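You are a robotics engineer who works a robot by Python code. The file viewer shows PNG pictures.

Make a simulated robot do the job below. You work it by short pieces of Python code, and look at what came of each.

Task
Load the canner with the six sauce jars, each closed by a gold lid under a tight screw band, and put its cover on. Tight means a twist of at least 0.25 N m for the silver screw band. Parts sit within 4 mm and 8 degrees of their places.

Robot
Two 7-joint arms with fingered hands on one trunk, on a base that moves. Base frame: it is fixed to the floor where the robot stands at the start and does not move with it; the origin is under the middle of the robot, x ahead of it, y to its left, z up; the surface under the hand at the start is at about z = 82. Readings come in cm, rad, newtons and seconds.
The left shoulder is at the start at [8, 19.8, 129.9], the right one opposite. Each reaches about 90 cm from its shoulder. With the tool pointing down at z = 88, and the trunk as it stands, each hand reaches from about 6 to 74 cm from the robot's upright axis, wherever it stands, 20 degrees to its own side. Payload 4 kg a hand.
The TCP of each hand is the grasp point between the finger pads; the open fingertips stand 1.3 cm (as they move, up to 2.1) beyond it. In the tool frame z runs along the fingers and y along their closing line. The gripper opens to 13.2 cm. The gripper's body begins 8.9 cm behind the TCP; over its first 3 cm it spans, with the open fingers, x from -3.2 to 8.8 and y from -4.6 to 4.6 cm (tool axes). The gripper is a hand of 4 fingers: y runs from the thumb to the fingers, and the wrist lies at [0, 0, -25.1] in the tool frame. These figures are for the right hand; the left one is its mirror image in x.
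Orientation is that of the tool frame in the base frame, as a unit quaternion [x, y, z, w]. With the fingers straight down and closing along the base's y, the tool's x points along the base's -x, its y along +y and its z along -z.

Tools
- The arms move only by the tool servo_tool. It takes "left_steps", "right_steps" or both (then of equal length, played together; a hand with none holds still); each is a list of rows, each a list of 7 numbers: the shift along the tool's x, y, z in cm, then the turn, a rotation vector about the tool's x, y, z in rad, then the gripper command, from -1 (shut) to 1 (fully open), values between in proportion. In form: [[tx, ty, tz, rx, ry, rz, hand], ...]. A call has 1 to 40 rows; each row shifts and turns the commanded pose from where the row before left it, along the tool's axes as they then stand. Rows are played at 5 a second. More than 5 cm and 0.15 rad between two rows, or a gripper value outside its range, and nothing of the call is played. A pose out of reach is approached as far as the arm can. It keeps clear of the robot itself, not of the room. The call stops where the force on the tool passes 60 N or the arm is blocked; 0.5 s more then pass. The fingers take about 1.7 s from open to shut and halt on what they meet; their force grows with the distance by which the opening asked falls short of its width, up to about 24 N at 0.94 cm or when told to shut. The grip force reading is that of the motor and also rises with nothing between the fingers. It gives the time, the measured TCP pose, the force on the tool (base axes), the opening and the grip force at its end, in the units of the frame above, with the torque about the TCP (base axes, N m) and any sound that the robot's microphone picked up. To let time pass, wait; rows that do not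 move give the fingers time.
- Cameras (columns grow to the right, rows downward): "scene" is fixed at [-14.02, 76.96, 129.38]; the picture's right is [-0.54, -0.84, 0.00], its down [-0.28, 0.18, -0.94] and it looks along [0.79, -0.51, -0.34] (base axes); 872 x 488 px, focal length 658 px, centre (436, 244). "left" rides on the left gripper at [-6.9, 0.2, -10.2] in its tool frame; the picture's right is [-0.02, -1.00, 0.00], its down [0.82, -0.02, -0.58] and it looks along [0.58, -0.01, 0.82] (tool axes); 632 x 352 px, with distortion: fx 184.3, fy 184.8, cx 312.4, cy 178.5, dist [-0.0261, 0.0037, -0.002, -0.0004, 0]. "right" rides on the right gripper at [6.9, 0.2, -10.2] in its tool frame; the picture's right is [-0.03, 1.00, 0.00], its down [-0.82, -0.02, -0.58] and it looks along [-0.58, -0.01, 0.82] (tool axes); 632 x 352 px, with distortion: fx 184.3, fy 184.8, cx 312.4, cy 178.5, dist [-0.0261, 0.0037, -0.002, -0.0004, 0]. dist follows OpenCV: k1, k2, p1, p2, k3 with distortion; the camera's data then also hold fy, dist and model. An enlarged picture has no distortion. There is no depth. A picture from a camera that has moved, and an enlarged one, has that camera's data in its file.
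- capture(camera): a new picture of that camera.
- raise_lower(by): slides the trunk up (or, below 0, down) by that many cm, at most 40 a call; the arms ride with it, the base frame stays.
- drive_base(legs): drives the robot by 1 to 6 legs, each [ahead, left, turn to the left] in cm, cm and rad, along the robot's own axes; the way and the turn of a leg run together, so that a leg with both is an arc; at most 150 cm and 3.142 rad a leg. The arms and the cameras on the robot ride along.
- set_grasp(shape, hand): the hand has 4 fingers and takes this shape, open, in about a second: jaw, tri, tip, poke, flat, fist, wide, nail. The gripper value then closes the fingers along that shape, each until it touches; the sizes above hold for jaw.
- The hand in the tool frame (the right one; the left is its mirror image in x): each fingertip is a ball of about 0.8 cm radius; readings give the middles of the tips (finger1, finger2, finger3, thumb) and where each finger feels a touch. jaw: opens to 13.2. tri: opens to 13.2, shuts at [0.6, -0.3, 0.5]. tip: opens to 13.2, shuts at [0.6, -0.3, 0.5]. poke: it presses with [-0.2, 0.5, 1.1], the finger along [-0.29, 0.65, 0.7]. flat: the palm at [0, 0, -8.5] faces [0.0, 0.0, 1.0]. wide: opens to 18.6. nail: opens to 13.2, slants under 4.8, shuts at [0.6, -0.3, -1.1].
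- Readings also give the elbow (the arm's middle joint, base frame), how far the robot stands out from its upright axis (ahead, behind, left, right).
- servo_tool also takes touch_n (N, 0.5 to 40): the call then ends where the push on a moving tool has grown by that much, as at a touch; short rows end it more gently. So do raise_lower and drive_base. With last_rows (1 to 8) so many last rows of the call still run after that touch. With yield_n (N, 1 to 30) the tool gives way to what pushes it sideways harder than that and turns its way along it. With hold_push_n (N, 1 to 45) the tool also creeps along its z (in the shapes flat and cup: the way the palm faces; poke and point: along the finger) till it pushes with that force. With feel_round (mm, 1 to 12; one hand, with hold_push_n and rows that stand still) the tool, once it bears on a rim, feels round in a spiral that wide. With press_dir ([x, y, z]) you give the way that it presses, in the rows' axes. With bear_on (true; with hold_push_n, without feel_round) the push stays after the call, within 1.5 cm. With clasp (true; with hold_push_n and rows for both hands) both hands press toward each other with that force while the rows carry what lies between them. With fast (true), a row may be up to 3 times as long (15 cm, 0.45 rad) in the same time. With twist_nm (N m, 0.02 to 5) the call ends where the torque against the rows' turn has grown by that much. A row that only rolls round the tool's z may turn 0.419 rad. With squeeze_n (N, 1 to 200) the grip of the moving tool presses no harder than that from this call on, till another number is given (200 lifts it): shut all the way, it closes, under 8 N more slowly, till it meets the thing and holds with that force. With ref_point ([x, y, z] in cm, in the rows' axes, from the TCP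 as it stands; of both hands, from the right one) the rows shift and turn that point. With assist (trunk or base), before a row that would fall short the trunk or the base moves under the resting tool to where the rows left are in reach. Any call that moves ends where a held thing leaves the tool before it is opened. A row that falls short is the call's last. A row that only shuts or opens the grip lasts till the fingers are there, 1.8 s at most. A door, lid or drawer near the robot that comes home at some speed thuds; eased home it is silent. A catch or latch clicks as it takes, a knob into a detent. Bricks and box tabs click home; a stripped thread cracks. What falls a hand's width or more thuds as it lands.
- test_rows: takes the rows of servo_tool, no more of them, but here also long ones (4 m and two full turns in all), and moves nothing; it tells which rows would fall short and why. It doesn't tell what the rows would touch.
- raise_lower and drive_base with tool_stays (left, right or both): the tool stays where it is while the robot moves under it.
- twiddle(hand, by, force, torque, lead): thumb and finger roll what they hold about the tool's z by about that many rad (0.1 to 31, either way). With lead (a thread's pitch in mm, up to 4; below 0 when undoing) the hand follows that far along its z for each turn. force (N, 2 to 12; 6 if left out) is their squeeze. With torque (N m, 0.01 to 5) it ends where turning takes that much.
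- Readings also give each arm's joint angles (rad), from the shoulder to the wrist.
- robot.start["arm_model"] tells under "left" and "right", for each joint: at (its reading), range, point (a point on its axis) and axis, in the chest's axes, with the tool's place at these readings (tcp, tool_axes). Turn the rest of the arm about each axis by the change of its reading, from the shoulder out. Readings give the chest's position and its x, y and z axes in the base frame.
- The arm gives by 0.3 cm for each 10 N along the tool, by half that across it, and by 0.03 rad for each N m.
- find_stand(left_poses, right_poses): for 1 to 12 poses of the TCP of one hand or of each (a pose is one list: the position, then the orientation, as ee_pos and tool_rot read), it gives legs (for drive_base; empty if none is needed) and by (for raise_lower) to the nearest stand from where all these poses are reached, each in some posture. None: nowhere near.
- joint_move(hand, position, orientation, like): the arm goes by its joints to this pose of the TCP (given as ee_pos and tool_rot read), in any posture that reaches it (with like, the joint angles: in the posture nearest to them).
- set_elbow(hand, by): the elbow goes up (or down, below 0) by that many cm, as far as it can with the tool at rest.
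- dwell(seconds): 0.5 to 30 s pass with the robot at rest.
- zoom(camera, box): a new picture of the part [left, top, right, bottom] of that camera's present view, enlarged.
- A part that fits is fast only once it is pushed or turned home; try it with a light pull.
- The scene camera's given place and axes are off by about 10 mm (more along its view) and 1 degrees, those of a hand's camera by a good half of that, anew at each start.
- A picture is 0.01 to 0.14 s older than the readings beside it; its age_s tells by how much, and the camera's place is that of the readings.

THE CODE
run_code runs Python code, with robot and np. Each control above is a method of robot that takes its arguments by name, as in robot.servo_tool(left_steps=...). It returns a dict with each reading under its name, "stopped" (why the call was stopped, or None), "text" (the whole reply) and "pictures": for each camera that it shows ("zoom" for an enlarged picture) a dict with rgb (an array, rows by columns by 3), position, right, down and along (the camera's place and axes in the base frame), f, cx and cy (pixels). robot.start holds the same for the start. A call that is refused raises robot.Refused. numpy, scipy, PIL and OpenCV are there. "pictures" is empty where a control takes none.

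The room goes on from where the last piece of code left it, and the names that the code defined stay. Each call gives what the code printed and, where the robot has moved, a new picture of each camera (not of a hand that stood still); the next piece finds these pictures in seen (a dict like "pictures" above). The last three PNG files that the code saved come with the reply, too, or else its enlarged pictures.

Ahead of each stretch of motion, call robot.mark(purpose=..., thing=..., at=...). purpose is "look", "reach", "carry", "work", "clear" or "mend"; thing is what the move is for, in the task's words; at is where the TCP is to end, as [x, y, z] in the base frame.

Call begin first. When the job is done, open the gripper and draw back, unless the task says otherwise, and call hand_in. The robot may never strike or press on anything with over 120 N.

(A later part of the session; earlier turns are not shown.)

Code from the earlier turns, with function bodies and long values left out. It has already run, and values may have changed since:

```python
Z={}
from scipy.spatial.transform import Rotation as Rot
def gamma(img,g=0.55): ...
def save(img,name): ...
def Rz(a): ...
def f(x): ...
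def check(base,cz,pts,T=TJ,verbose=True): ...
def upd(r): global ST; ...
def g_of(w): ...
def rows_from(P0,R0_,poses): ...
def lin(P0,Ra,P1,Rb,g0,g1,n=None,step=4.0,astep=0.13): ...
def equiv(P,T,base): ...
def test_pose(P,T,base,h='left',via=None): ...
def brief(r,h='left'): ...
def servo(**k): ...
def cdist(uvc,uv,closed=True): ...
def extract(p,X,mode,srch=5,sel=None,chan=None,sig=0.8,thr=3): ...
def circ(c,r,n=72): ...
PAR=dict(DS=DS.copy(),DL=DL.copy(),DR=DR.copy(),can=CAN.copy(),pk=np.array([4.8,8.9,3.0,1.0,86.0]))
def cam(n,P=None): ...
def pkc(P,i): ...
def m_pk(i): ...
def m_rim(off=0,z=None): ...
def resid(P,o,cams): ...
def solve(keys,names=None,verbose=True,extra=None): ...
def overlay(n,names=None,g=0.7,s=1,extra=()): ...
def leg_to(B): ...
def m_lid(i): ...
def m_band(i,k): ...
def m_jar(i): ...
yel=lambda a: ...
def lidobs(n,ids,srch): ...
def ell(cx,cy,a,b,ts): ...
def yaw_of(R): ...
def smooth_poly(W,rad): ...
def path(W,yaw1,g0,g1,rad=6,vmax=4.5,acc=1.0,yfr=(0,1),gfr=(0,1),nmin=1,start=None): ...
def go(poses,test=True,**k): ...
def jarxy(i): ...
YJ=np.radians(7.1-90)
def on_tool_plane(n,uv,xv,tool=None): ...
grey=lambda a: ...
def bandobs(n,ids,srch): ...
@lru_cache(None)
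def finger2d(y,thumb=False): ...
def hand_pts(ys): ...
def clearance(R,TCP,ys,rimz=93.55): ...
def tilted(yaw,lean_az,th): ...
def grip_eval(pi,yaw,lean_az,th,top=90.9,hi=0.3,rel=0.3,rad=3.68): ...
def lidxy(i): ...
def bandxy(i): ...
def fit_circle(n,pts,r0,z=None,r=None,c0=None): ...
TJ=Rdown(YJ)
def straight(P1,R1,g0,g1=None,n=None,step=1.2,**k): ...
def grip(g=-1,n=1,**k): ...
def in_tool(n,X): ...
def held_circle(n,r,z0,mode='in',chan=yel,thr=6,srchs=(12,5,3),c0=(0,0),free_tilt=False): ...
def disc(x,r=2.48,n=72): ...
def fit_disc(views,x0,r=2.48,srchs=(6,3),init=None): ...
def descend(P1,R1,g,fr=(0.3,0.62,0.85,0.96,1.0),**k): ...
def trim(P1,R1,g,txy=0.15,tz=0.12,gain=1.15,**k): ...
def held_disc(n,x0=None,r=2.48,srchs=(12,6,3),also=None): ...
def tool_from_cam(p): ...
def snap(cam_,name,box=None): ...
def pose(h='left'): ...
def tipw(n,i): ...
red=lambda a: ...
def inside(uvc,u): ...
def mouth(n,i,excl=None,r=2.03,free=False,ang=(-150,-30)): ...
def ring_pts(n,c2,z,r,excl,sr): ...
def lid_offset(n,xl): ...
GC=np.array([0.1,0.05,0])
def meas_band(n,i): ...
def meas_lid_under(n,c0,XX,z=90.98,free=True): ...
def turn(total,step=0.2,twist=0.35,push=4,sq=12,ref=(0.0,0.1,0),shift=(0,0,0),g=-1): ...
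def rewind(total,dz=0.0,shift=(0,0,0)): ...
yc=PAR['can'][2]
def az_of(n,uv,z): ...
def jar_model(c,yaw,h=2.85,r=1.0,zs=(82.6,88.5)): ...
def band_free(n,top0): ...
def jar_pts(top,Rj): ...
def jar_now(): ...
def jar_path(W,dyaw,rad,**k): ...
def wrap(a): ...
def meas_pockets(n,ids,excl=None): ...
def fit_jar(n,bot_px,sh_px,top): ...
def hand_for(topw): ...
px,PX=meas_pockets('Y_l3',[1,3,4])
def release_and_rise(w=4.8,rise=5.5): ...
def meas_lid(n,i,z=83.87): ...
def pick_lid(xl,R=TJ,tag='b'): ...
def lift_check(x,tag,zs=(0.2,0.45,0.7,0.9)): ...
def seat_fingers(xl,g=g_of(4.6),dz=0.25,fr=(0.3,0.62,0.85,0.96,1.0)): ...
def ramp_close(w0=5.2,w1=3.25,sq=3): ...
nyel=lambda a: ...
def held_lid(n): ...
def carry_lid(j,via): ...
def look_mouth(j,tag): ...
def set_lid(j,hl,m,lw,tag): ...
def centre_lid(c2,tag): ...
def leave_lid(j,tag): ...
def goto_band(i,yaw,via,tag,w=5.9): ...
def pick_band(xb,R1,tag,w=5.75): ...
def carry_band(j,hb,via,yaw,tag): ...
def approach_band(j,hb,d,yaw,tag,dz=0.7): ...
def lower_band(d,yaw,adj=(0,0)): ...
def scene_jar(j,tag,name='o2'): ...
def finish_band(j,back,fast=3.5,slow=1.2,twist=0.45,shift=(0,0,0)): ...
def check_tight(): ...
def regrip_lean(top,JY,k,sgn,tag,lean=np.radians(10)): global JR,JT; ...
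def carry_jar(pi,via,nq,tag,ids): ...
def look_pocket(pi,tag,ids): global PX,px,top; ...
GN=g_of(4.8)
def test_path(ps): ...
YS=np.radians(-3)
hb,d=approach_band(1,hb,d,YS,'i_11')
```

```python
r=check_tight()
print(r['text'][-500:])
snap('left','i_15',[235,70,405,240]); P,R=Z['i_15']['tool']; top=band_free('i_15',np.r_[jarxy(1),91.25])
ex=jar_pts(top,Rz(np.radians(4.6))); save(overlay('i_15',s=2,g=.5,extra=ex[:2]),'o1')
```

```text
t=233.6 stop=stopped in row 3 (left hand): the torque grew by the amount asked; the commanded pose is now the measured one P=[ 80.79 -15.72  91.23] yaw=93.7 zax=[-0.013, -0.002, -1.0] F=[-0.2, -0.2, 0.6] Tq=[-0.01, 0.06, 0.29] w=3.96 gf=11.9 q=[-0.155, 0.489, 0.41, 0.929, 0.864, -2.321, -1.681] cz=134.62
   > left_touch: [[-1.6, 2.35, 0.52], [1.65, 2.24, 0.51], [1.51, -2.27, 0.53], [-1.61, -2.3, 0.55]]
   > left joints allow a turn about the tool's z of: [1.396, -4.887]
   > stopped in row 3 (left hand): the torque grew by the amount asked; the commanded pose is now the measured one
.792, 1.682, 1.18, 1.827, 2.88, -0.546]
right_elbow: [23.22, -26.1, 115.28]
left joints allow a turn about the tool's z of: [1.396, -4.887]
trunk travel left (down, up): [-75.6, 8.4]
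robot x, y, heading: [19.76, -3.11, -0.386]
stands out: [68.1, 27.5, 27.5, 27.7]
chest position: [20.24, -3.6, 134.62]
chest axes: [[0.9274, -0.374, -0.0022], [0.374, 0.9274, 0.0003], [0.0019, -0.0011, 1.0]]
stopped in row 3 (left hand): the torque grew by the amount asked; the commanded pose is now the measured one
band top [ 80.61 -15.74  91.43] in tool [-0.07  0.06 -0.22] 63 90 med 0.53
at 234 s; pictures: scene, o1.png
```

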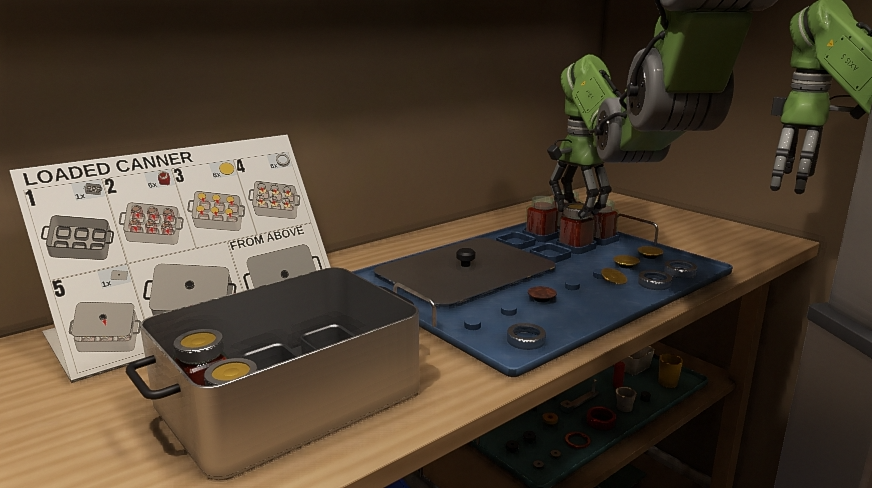

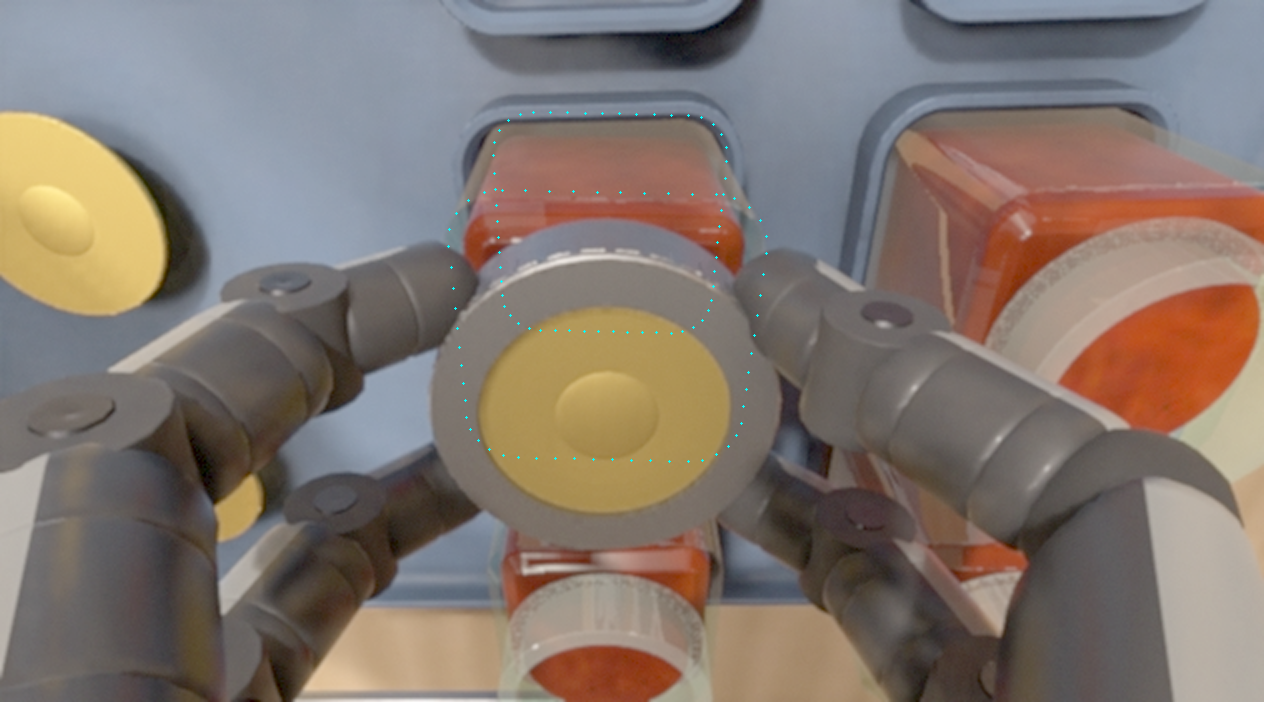

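```python
JT=R.T@(top-P); JR=R.T@Rz(np.radians(4.6))
print([pkc(PAR,i).round(2) for i in range(6)])
def carry_jar2(pi,via,nq,tag,ids,unw=0.03,dry=False):
    """straight on from the tightening grip"""
    top,Rj=jar_now(); y0=np.arctan2(Rj[1,0],Rj[0,0]); pc=pkc(PAR,pi)
    W=[np.r_[top[:2],104.4]]+via+[np.r_[pc,104.4],np.r_[pc,95.3]]
    ps=jar_path(W,yc+nq*np.pi/2-y0,rad=[7]+[16]*len(via)+[5],yfr=(0.17,0.85),acc=0.7)
    P0,Ra=pose(); n=len(ps)
    ps=[(P0,Rz(unw)@Ra,-1)]*2+[(p,Rz(unw*max(0,1-i/8))@Rr,g) for i,(p,Rr,g) in enumerate(ps)]
    print(len(ps),test_path(ps))
    if dry: return ps
    robot.mark(purpose='carry',thing='sauce jar',at=[*pc,91.1])
    r=go(ps,squeeze_n=20); look_pocket(pi,tag,ids)
ps=carry_jar2(1,[np.array([82,26,104.4])],1,'i_16',[],dry=True)
for p in ps: print(p[0].round(1),round(np.degrees(yaw_of(p[1]))),end='; ')
```

```text
[array([63.54, 63.62]), array([64.67, 54.7 ]), array([65.8 , 45.78]), array([54.04, 62.42]), array([55.16, 53.5 ]), array([56.29, 44.58])]
28 every row is in reach
[ 80.7 -15.8  91.2] 95; [ 80.7 -15.8  91.2] 95; [ 80.7 -15.8  91.9] 95; [ 80.7 -15.8  93.3] 95; [ 80.7 -15.8  95.4] 95; [ 80.7 -15.8  98.2] 95; [ 80.7 -14.8 101.5] 98; [ 80.8 -11.5 103.9] 103; [ 81.   -7.  104.2] 108; [ 81.1  -2.5 104.2] 113; [ 81.3   2.  104.2] 118; [ 81.4   6.4 104.2] 123; [ 81.6  10.9 104.2] 128; [ 81.5  15.4 104.2] 133; [ 81.   19.9 104.2] 139; [ 80.2  24.3 104.2] 144; [ 79.   28.6 104.2] 149; [ 77.4  32.8 104.2] 154; [ 75.4  36.8 104.2] 160; [ 73.2  40.7 104.2] 165; [ 70.9  44.6 104.2] 170; [ 68.6  48.4 104.2] 175; [ 66.4  52.  104. ] -179; [ 65.   54.3 102. ] -174; [64.7 54.8 99.3] -174; [64.7 54.8 97.2] -174; [64.7 54.8 95.8] -174; [64.7 54.8 95.1] -174; def meas_pockets(n,ids,excl=None):
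    c=cam(n); x=np.zeros(4)
at 234 s; pictures: scene
```

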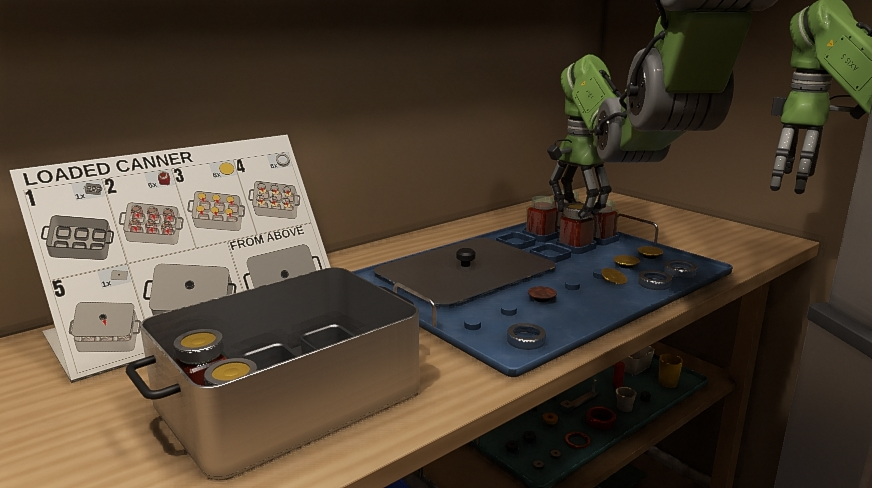

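```python
carry_jar2(1,[np.array([82,26,104.4])],1,'i_16',[4,5])
```

```text
28 every row is in reach
t=240.4 stop=None P=[65.51 55.14 95.02] yaw=-174.3 zax=[0.01, -0.007, -1.0] F=[-0.9, 1.1, -3.6] Tq=[-0.01, 0.03, 0.05] w=3.96 gf=20.1 q=[1.344, 0.358, 0.782, 0.717, 0.897, -2.361, -1.545] cz=134.73
   > left_touch: [[-1.52, 2.22, 0.49], [1.68, 2.31, 0.48], [1.59, -2.38, 0.48], [-1.62, -2.3, 0.45]]
   > left joints allow a turn about the tool's z of: [1.571, -4.712]
pockets offset [ 0.12 -0.02 -0.02] yaw 0.06 [24, 23] med 0.23
band top [65.45 55.3  95.3 ] in tool [-0.02  0.04 -0.2 ] 59 90 med 0.49
jar bottom [65.5  55.31 86.7 ] pocket [64.79 54.68 85.5 ]
at 240 s; pictures: scene, left, o2.png, o1.png
```

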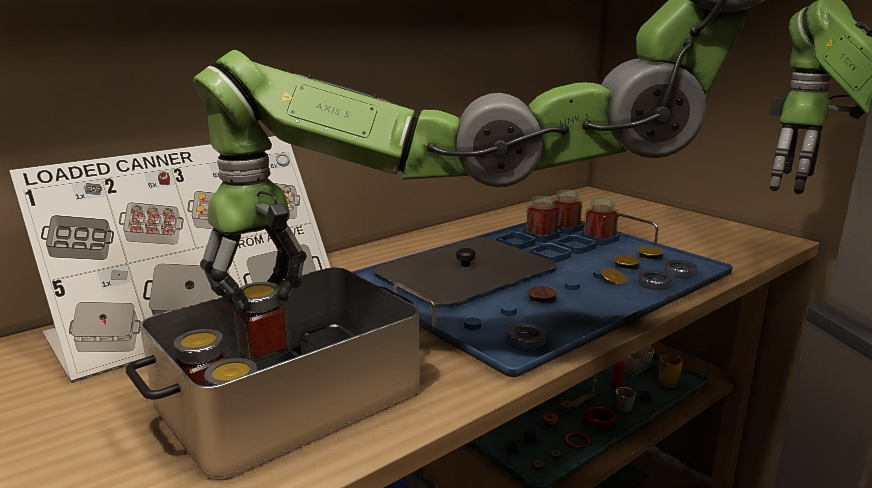

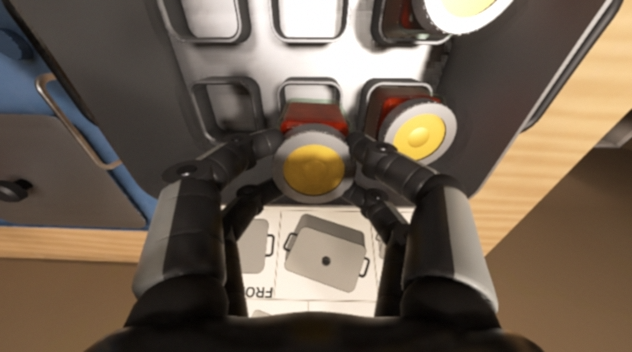

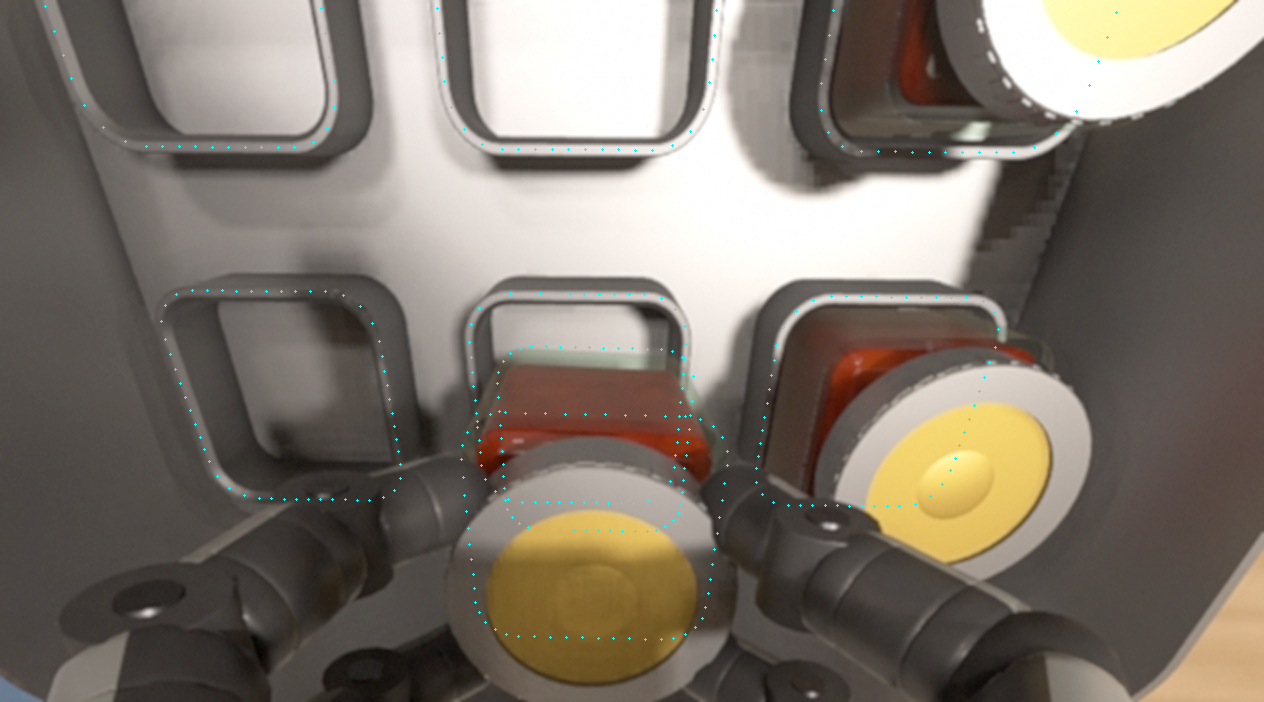

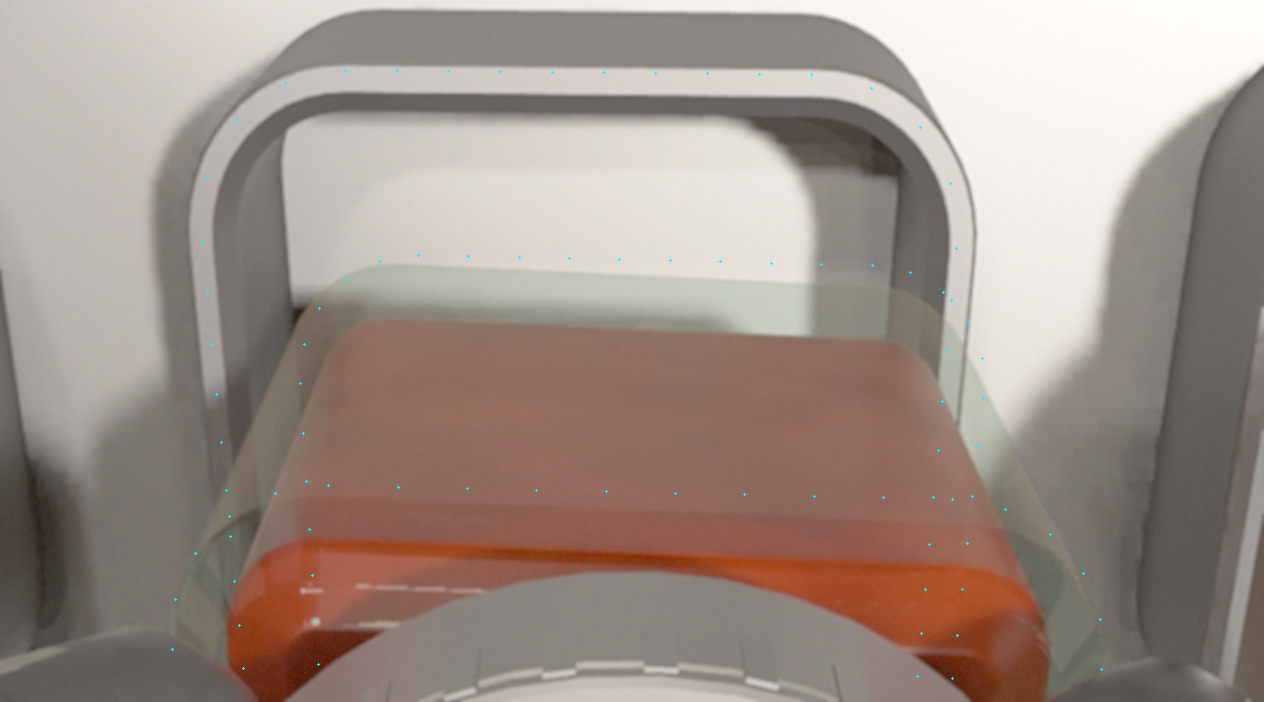

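```python
def correct(pi,tag,bot,sh,nq,ztop=None):
    global JT,JR
    bot_px=np.array(bot)/2-.25; sh_px=np.array(sh)/2-.25 if len(sh) else []
    P,R=Z[tag]['tool']; Rj=fit_jar(tag+'z',bot_px,sh_px,top)
    ex=jar_pts(top,Rj); save(overlay(tag+'z',s=2,g=.5,extra=[ex[0],ex[1],PX[pi]]),'o3')
    JT=R.T@(top-P); JR=R.T@Rj; Rt=Rz(yc+nq*np.pi/2+px[3])@JR.T
    zt=PX[pi].mean(0)[2]+8.6+0.8 if ztop is None else ztop
    T=np.r_[PX[pi].mean(0)[:2],zt]-Rt@JT
    print('move',T-P,'rot',np.degrees(Rot.from_matrix(Rt@R.T).as_rotvec()))
    return T,Rt
T,Rt=correct(1,'i_16',[(320,295),(350,273),(390,265),(600,273),(800,283),(890,289),(925,300),(950,330)],[(330,499),(600,508),(900,520),(215,535),(178,600),(1040,540),(1098,630)],1)
P0,Ra=pose()
r=go(lin(P0,Ra,T,Rt,-1,-1)+[(T,Rt,-1)]) if False else go([((P0+T)/2,Rot.from_rotvec(Rot.from_matrix(Rt@Ra.T).as_rotvec()/2).as_matrix()@Ra,-1),(T,Rt,-1),(T,Rt,-1)])
look_pocket(1,'i_17',[4,5])
```

```text
rot deg [-0.73 -0.75 -1.63] res [ 2.7  2.1 -0.6 -1.4 -1.5 -0.1  2.6  0.7 -4.2 -3.5 -3.1 -0.8 -0.2  0.1  0.  -0.3 -0.3 -0.6] bottom [65.61 55.2  86.7 ] axis [-0.02  0.01  1.  ] yaw 95.0
move [-0.67 -0.61 -0.4 ] rot [0.65 1.07 2.24]
t=241.5 stop=None P=[64.72 54.35 94.63] yaw=-172.0 zax=[-0.014, -0.001, -1.0] F=[-0.8, 0.2, -3.4] Tq=[0.01, 0.03, -0.04] w=3.94 gf=20.4 q=[1.337, 0.302, 0.822, 0.737, 0.887, -2.381, -1.489] cz=134.73
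   > left_touch: [[-1.51, 2.17, 0.49], [1.66, 2.22, 0.5], [1.61, -2.3, 0.5], [-1.57, -2.29, 0.5]]
   > left joints allow a turn about the tool's z of: [1.571, -4.712]
pockets offset [ 0.08 -0.02 -0.08] yaw 0.08 [28, 26] med 0.2
band top [64.67 54.53 94.72] in tool [ 0.01  0.03 -0.15] 58 90 med 0.49
jar bottom [64.63 54.51 86.12] pocket [64.75 54.69 85.43]
at 242 s; pictures: scene, left, o3.png, o2.png, o1.png
```

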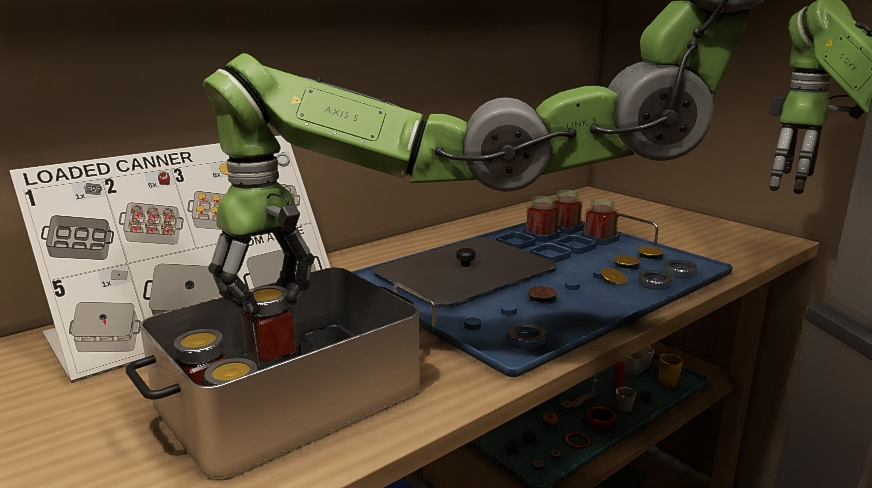

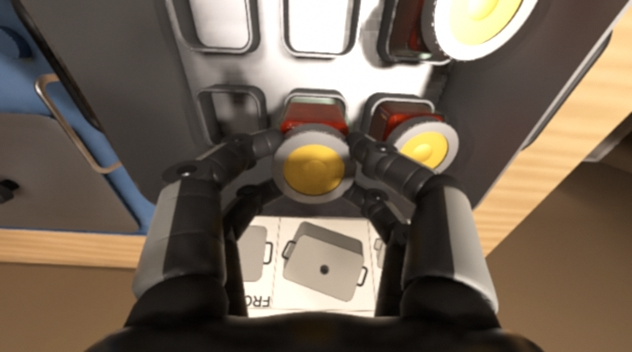

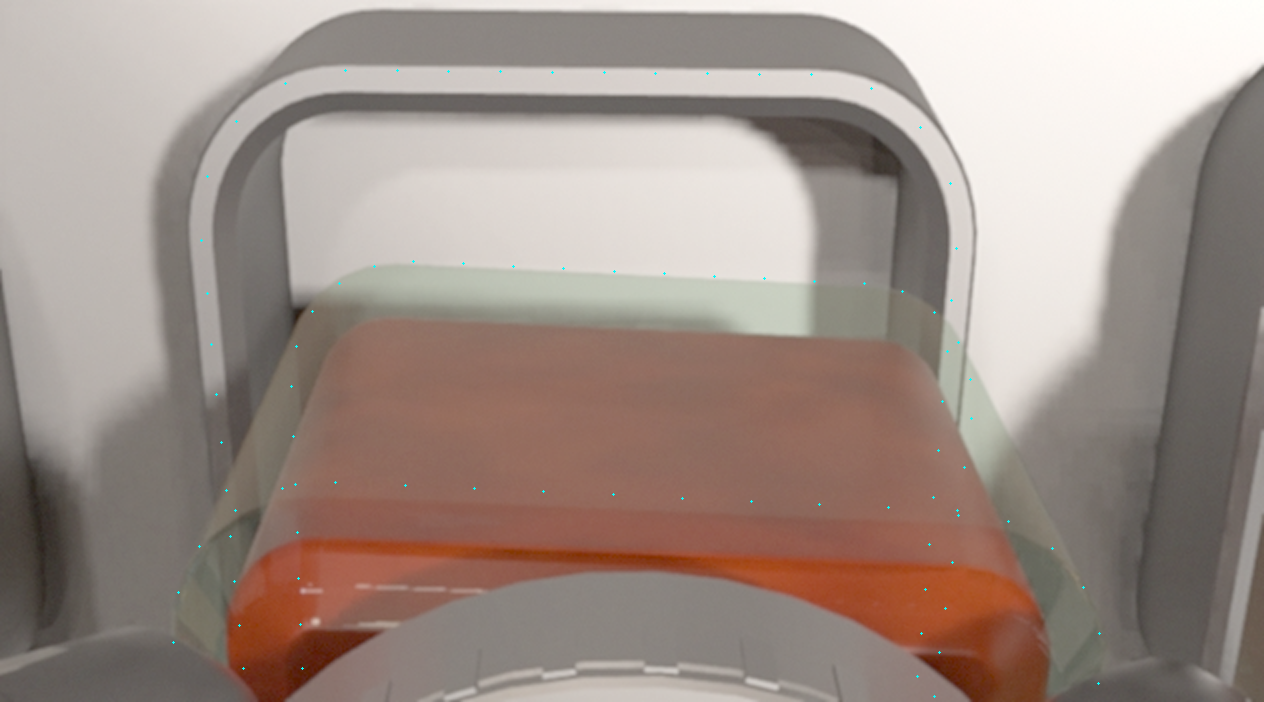

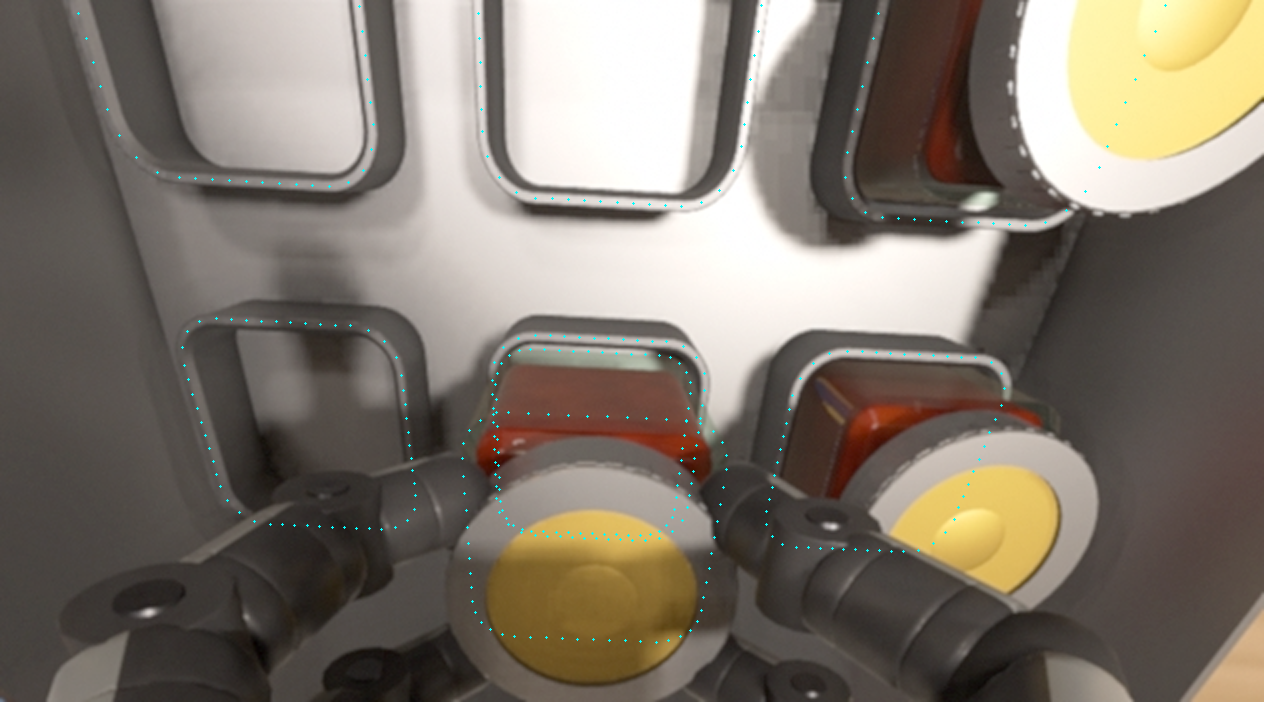

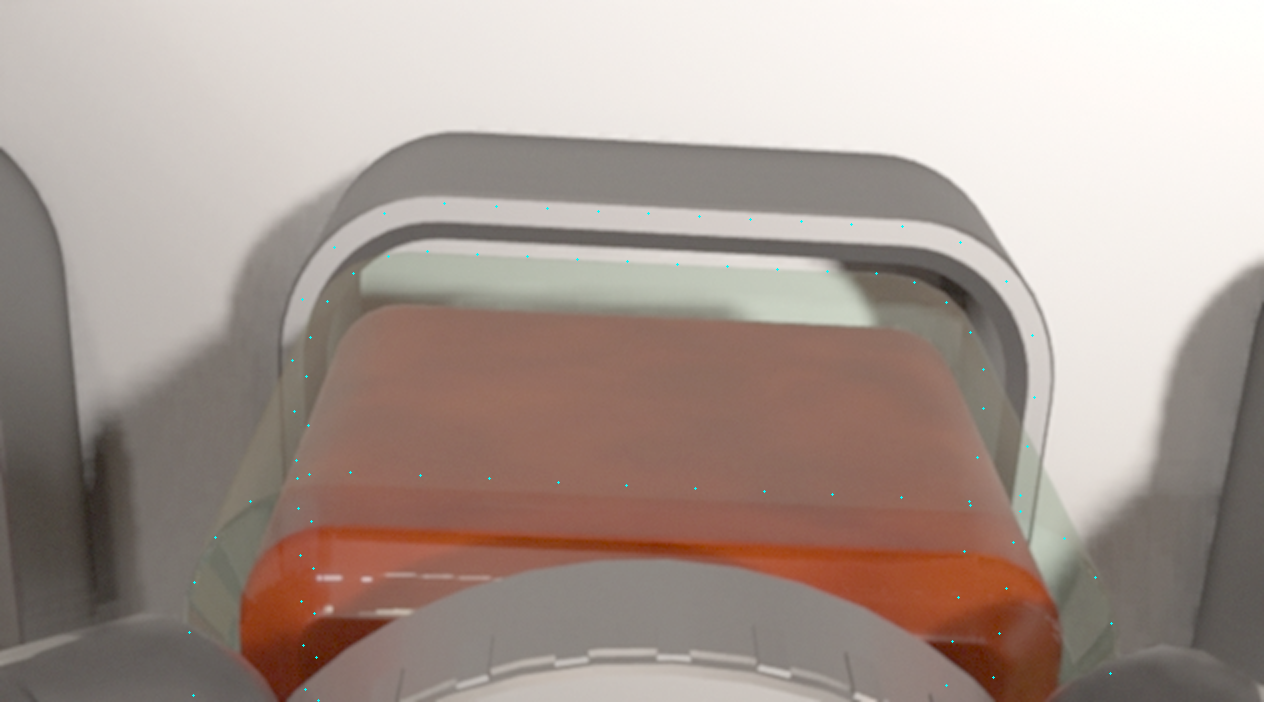

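```python
def lower_jar(pi,tag):
    global top
    P0,Ra=pose(); bot=top-8.6*(Ra@JR)[:,2]; pc=PX[pi].mean(0); dxy=np.r_[(pc-bot)[:2],0]; e=bot[2]-(pc[2]-2.83)
    zs=[0.05,0.25,0.55,0.95,1.4,1.9]+[z for z in (e-1.15,e-0.75,e-0.45,e-0.2,e,e+0.2,e+0.4,e+0.6,e+0.85) if z>2.1]
    r=go([(P0+dxy*min(1,(k+1)/1.5)-[0,0,z],Ra,-1) for k,z in enumerate(zs)],touch_n=5)
    P1,_=pose(); print('went down',P0[2]-P1[2],'expected',e)
    snap('left',tag,[200,60,420,240]); top=band_free(tag,P1+Ra@JT); save(gamma(Z[tag]['rgb'],.6),'o1'); return r
r=lower_jar(1,'i_18')
```

```text
t=244.7 stop=stopped in row 13 (left hand): the force on the tool changed by as much as was asked; the commanded pose now lies on the row's line, as far along as the tool got P=[64.98 54.54 91.17] yaw=-172.0 zax=[-0.014, 0.001, -1.0] F=[-1.5, 1.5, -2.2] Tq=[0.09, 0.02, 0.02] w=3.94 gf=20.3 q=[1.333, 0.319, 0.721, 0.754, 0.801, -2.257, -1.569] cz=134.73
   > left_touch: [[-1.56, 2.21, 0.53], [1.62, 2.25, 0.52], [1.57, -2.28, 0.51], [-1.61, -2.27, 0.48]]
   > left joints allow a turn about the tool's z of: [1.571, -4.712]
   > stopped in row 13 (left hand): the force on the tool changed by as much as was asked; the commanded pose now lies on the row's line, as far along as the tool got
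went down 3.4172516348619695 expected 3.5161302198069535
band top [64.81 54.55 91.3 ] in tool [ 0.01  0.01 -0.15] 61 90 med 0.51
at 245 s; pictures: scene, left, o1.png
```

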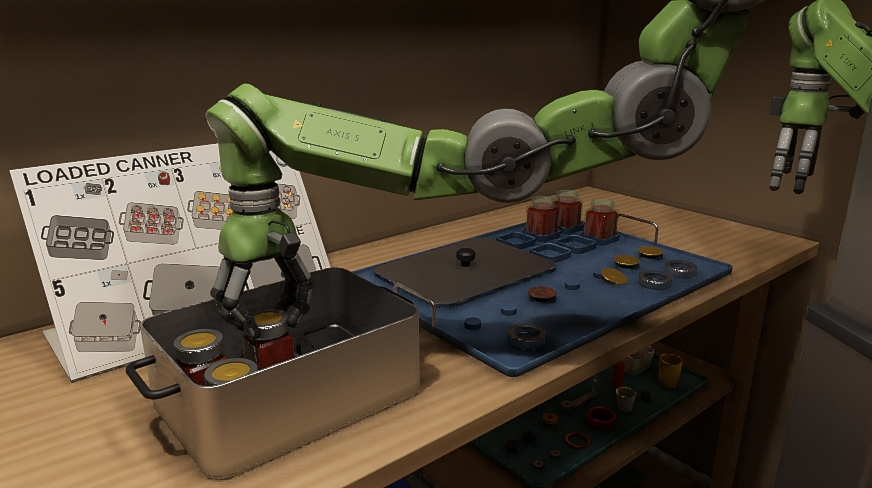

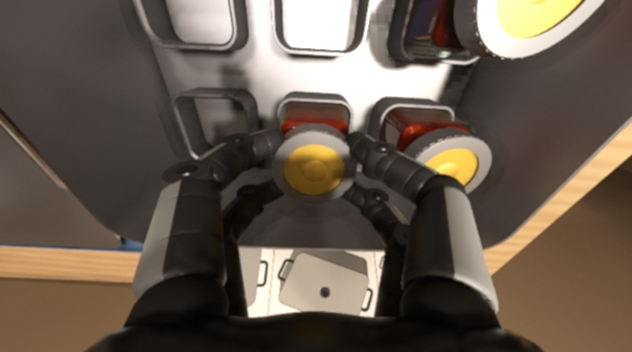

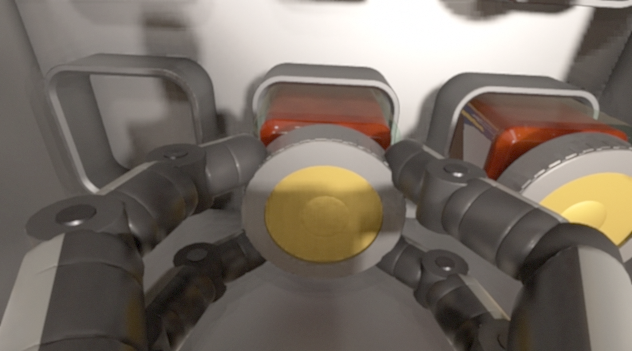

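```python
r=go(release_and_rise(rise=6.2))
robot.mark(purpose='reach',thing='gold lid',at=[*lidxy(6),83.3])
b=np.r_[lidxy(6),0]-TJ@GC
def p_lid6(g0): return path([np.array([75,30,98.0]),np.array([72,-8,94.5]),np.r_[b[:2],90.5],np.r_[b[:2],86.5]],YJ,g0,GN,rad=[14,10,3],gfr=(0,0.6),yfr=(0.05,0.85),acc=0.8)
print(np.degrees(yaw_of(pose()[1])),len(p_lid6(1)),test_path(p_lid6(1)))
if test_path(p_lid6(1)).startswith('every'):
    r=upd(robot.set_grasp(shape='nail',hand='left'))
    r=go(p_lid6(1))
    snap('left','j_1',[235,70,405,210]); xl=meas_lid('j_1',6); save(overlay('j_1',s=2,extra=[circ(xl,2.47)]),'o1')
```

```text
t=247.6 stop=None P=[64.93 54.58 97.49] yaw=-171.9 zax=[-0.012, -0.001, -1.0] F=[0.5, -0.6, 0.6] Tq=[-0.02, 0.0, -0.02] w=4.85 gf=0.0 q=[1.335, 0.311, 0.911, 0.682, 0.942, -2.459, -1.431] cz=134.73
   > left joints allow a turn about the tool's z of: [1.92, -4.538]
-171.9335087659027 24 every row is in reach
t=254.3 stop=None P=[ 68.87 -24.26  86.38] yaw=-83.0 zax=[0.004, 0.002, -1.0] F=[-0.3, -0.2, 0.5] Tq=[0.0, 0.01, 0.0] w=4.87 gf=0.1 q=[-0.435, 0.12, 1.049, 0.415, 0.621, -1.929, 1.566] cz=134.56
   > left joints allow a turn about the tool's z of: [4.712, -1.396]
lid [ 68.65 -24.23  83.92] vs model [0.07 0.08 0.05] 90 med 0.03
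at 254 s; pictures: scene, left, o1.png
```

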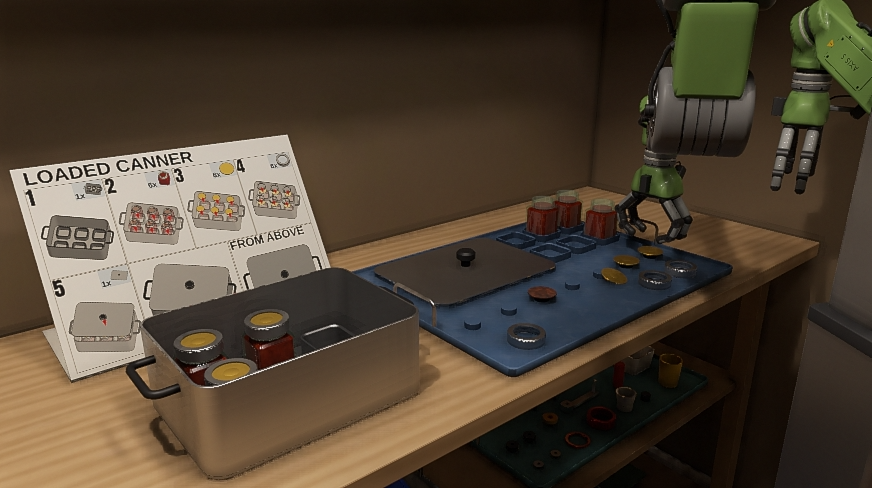

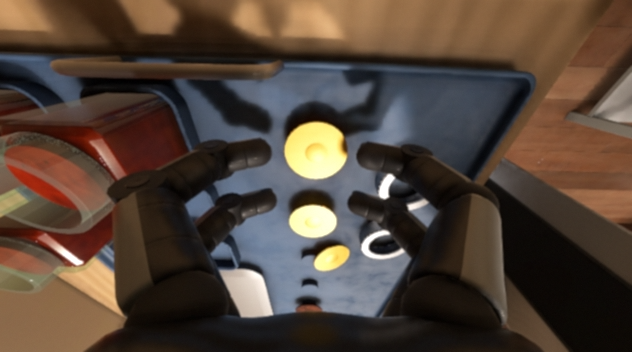

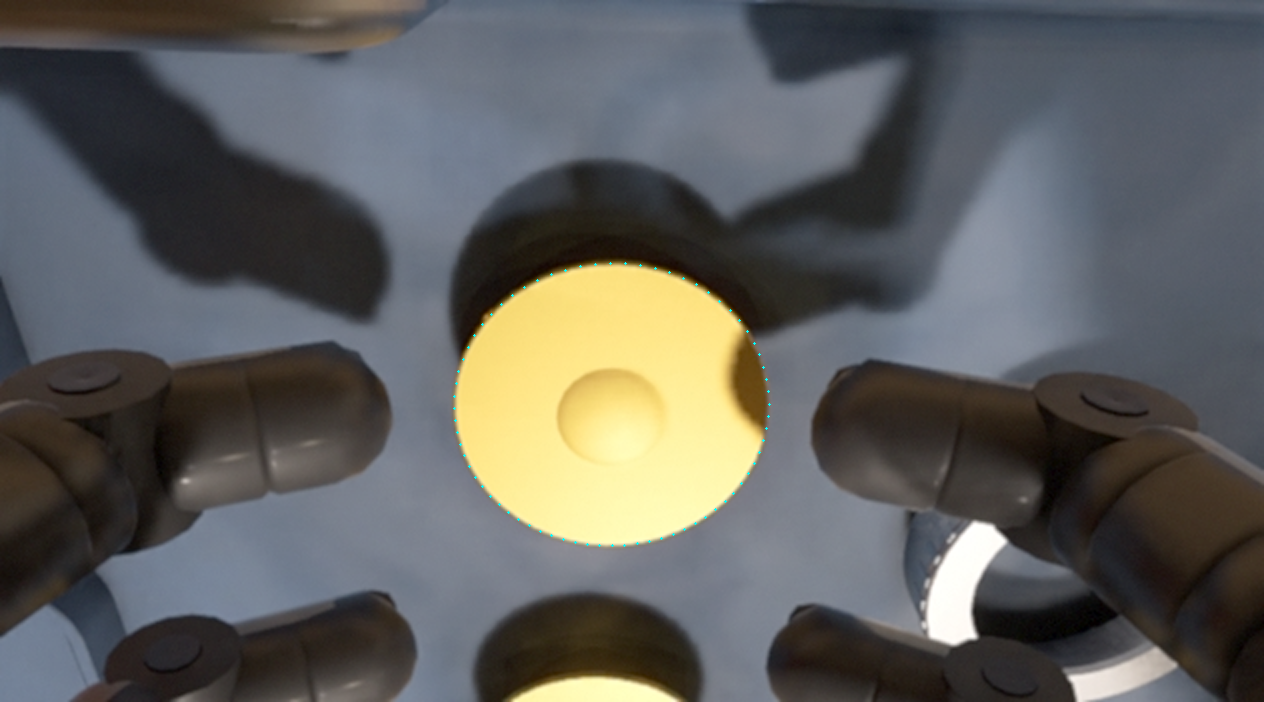

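```python
def take_lid(i,xl,tag):
    r=descend(xl+[0,0,-0.6]-TJ@GC,TJ,GN)
    snap('left',tag,[235,100,405,250]); P,R=Z[tag]['tool']; x2=meas_lid(tag,i); e=R.T@(x2-P); print('lid in tool',e)
    if np.hypot(e[0]-0.1,e[1]-0.05)<0.4 and -0.85<e[2]<-0.35:
        r=grip(-1,squeeze_n=5)
        snap('left',tag,[235,100,405,250]); hl,HX=held_lid(tag); save(overlay(tag,s=2,extra=[HX]),'o1'); return hl
hl=take_lid(6,xl,'j_2')
```

```text
t=255.5 stop=None P=[ 68.72 -24.55  83.24] yaw=-83.0 zax=[0.004, 0.002, -1.0] F=[0.6, 0.2, 0.4] Tq=[0.03, 0.01, -0.01] w=4.87 gf=0.1 q=[-0.442, 0.164, 0.923, 0.438, 0.581, -1.845, 1.532] cz=134.56
   > left joints allow a turn about the tool's z of: [4.538, -1.571]
lid [ 68.54 -24.21  83.87] vs model [-0.05  0.11  0.  ] 90 med 0.04
lid in tool [ 0.27  0.06 -0.68]
t=257.0 stop=None P=[ 68.66 -24.49  83.25] yaw=-82.9 zax=[0.004, 0.002, -1.0] F=[0.3, -0.7, 2.2] Tq=[0.02, -0.01, 0.03] w=3.1 gf=4.7 q=[-0.442, 0.162, 0.927, 0.44, 0.581, -1.848, 1.532] cz=134.57
   > left_touch: [[-1.48, 1.79, -0.54], [1.54, 1.7, -0.64], [1.52, -1.89, -0.64], [-1.5, -2.1, -0.63]]
   > left joints allow a turn about the tool's z of: [4.538, -1.571]
tips [[-1.8, 2.18, -1.21], [1.81, 2.2, -1.16], [1.77, -2.26, -1.17], [-1.81, -2.46, -1.15]]
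held lid [-0.09 -0.02 -0.76] 63 med 0.23
at 257 s; pictures: scene, left, o1.png
```

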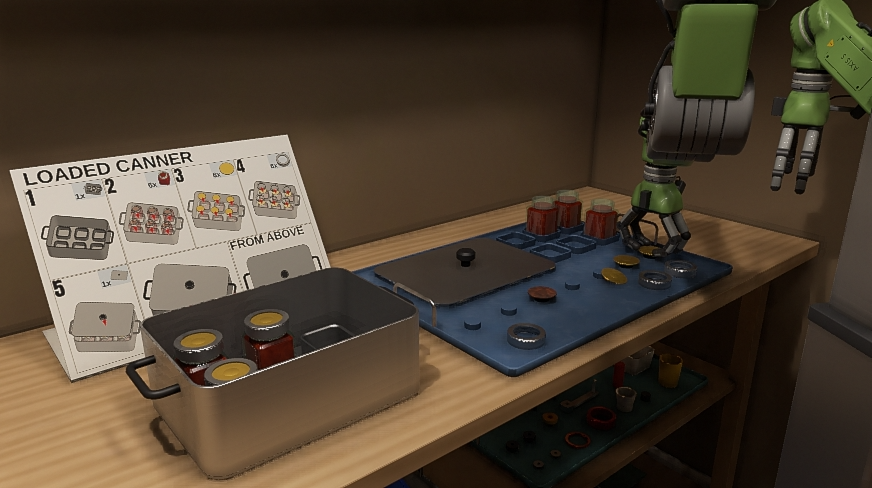

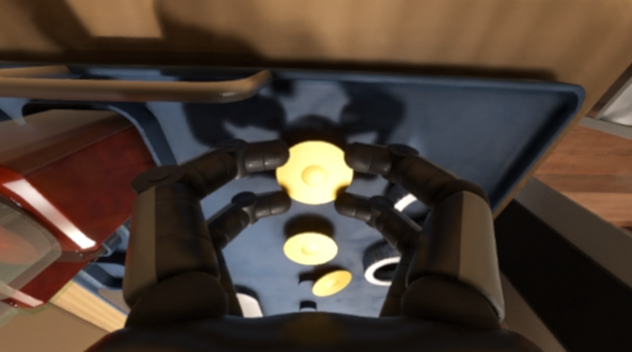

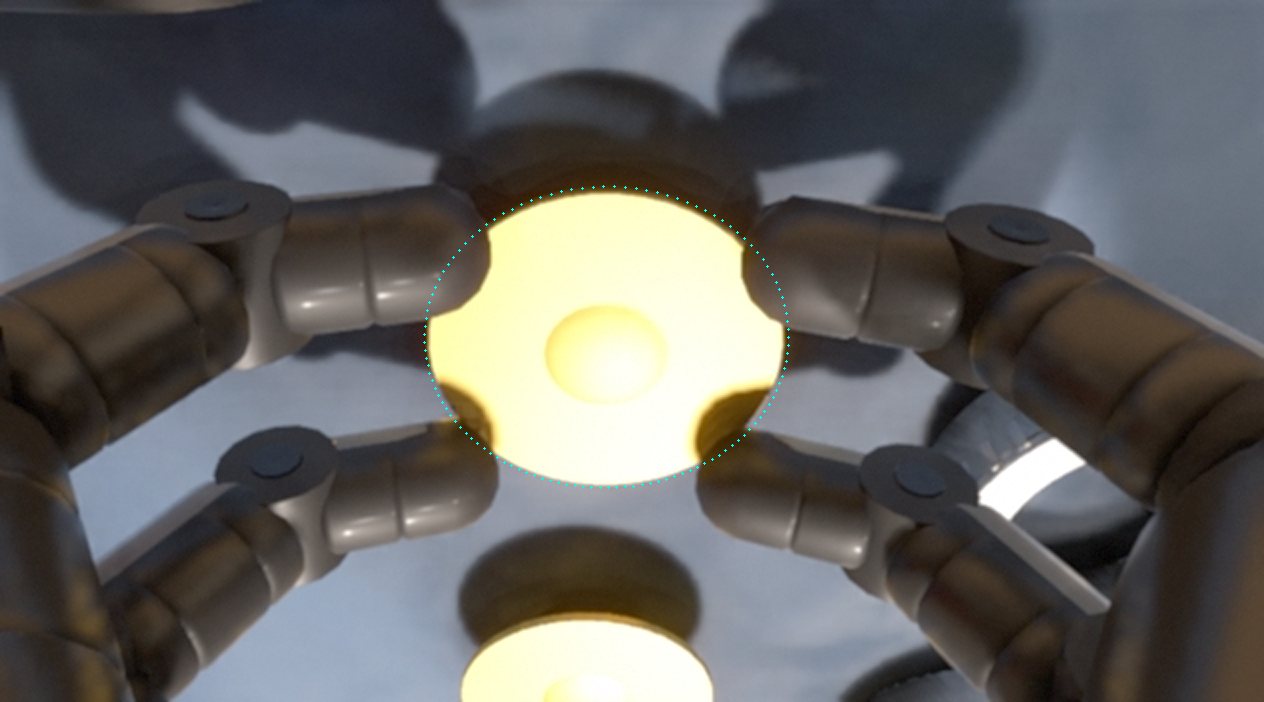

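```python
robot.mark(purpose='carry',thing='gold lid',at=[*jarxy(2),90.8])
P0,_=pose(); hl[2]=-0.5
r=carry_lid(2,[np.r_[P0[:2],94.0]])
hl,m,lw=look_mouth(2,'j_4')
```

```text
t=259.5 stop=None P=[ 81.63 -23.43  93.16] yaw=-82.9 zax=[-0.003, 0.005, -1.0] F=[-0.5, 0.3, 0.4] Tq=[-0.02, 0.03, -0.01] w=3.0 gf=4.8 q=[-0.262, 0.696, 0.649, 0.239, 0.627, -1.936, 1.396] cz=134.62
   > left_touch: [[-1.53, 1.68, -0.55], [1.48, 1.7, -0.51], [1.48, -1.94, -0.47], [-1.51, -1.92, -0.52]]
   > left joints allow a turn about the tool's z of: [4.538, -1.571]
held lid [-0.07 -0.03 -0.72] 61 med 0.25
mouth [ 81.58 -23.67   2.04] 50 rms 0.02 vs model [ 0.   -0.08]
lid-mouth [0.   0.25] height 2.8960626955525726
at 260 s; pictures: scene, left, o1.png
```

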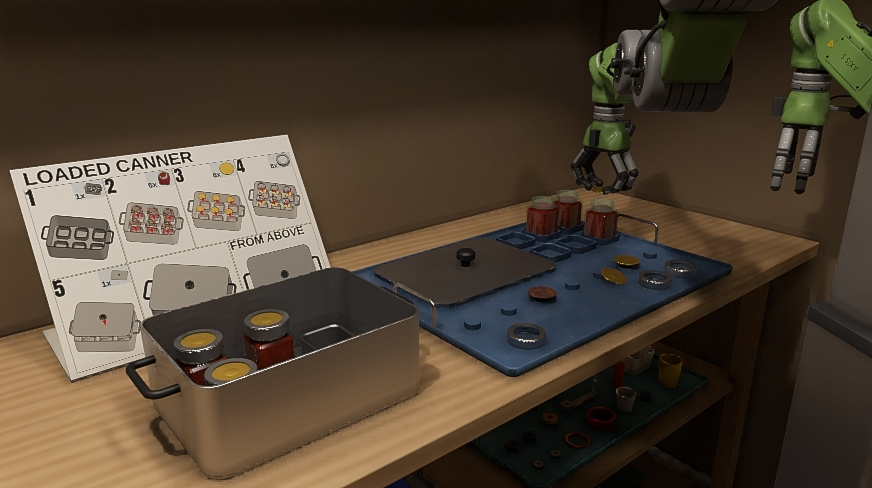

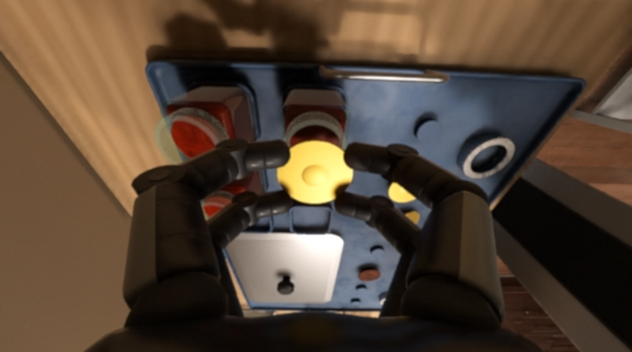

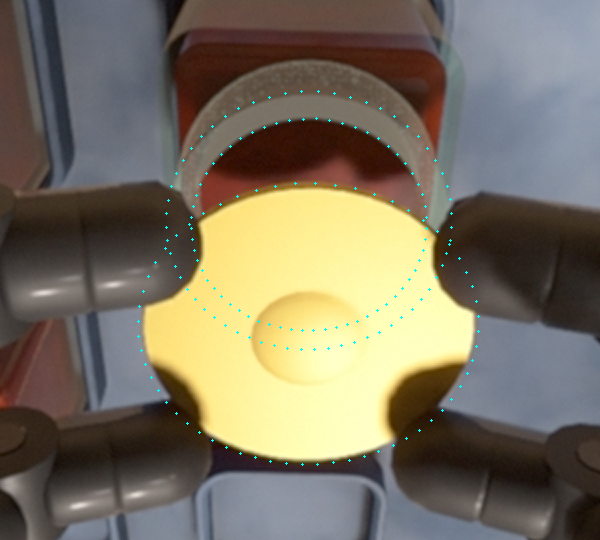

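```python
hl=np.array([0.04,-0.03,-0.56]); P,R=Z['j_4']['tool']; lw=P+R@hl
c2,l2=set_lid(2,hl,m,lw,'j_5')
```

```text
t=260.6 stop=None P=[ 81.69 -23.83  90.66] yaw=-82.9 zax=[-0.002, -0.009, -1.0] F=[0.0, -0.4, 0.3] Tq=[-0.01, -0.04, 0.03] w=3.0 gf=5.0 q=[-0.265, 0.726, 0.557, 0.25, 0.593, -1.85, 1.358] cz=134.62
   > left_touch: [[-1.49, 1.83, -0.58], [1.47, 1.66, -0.5], [1.47, -1.95, -0.47], [-1.48, -1.93, -0.56]]
   > left joints allow a turn about the tool's z of: [4.363, -1.571]
t=262.6 stop=None P=[ 81.59 -23.85  90.69] yaw=-82.9 zax=[-0.002, -0.009, -1.0] F=[-0.2, -0.3, 0.0] Tq=[0.0, -0.02, -0.01] w=4.79 gf=0.1 q=[-0.265, 0.731, 0.55, 0.248, 0.59, -1.845, 1.356] cz=134.62
   > left joints allow a turn about the tool's z of: [4.363, -1.571]
disc [ 81.51 -23.64  90.95] tilt 0.3 down az -60.2 rms 0.18 [72] zrange 90.93 90.96
neck [ 81.57 -23.62] 52 rms 0.5 lid [ 81.51 -23.66   2.48] lid-neck [-0.06 -0.05]
at 263 s; pictures: scene, left, o1.png
```

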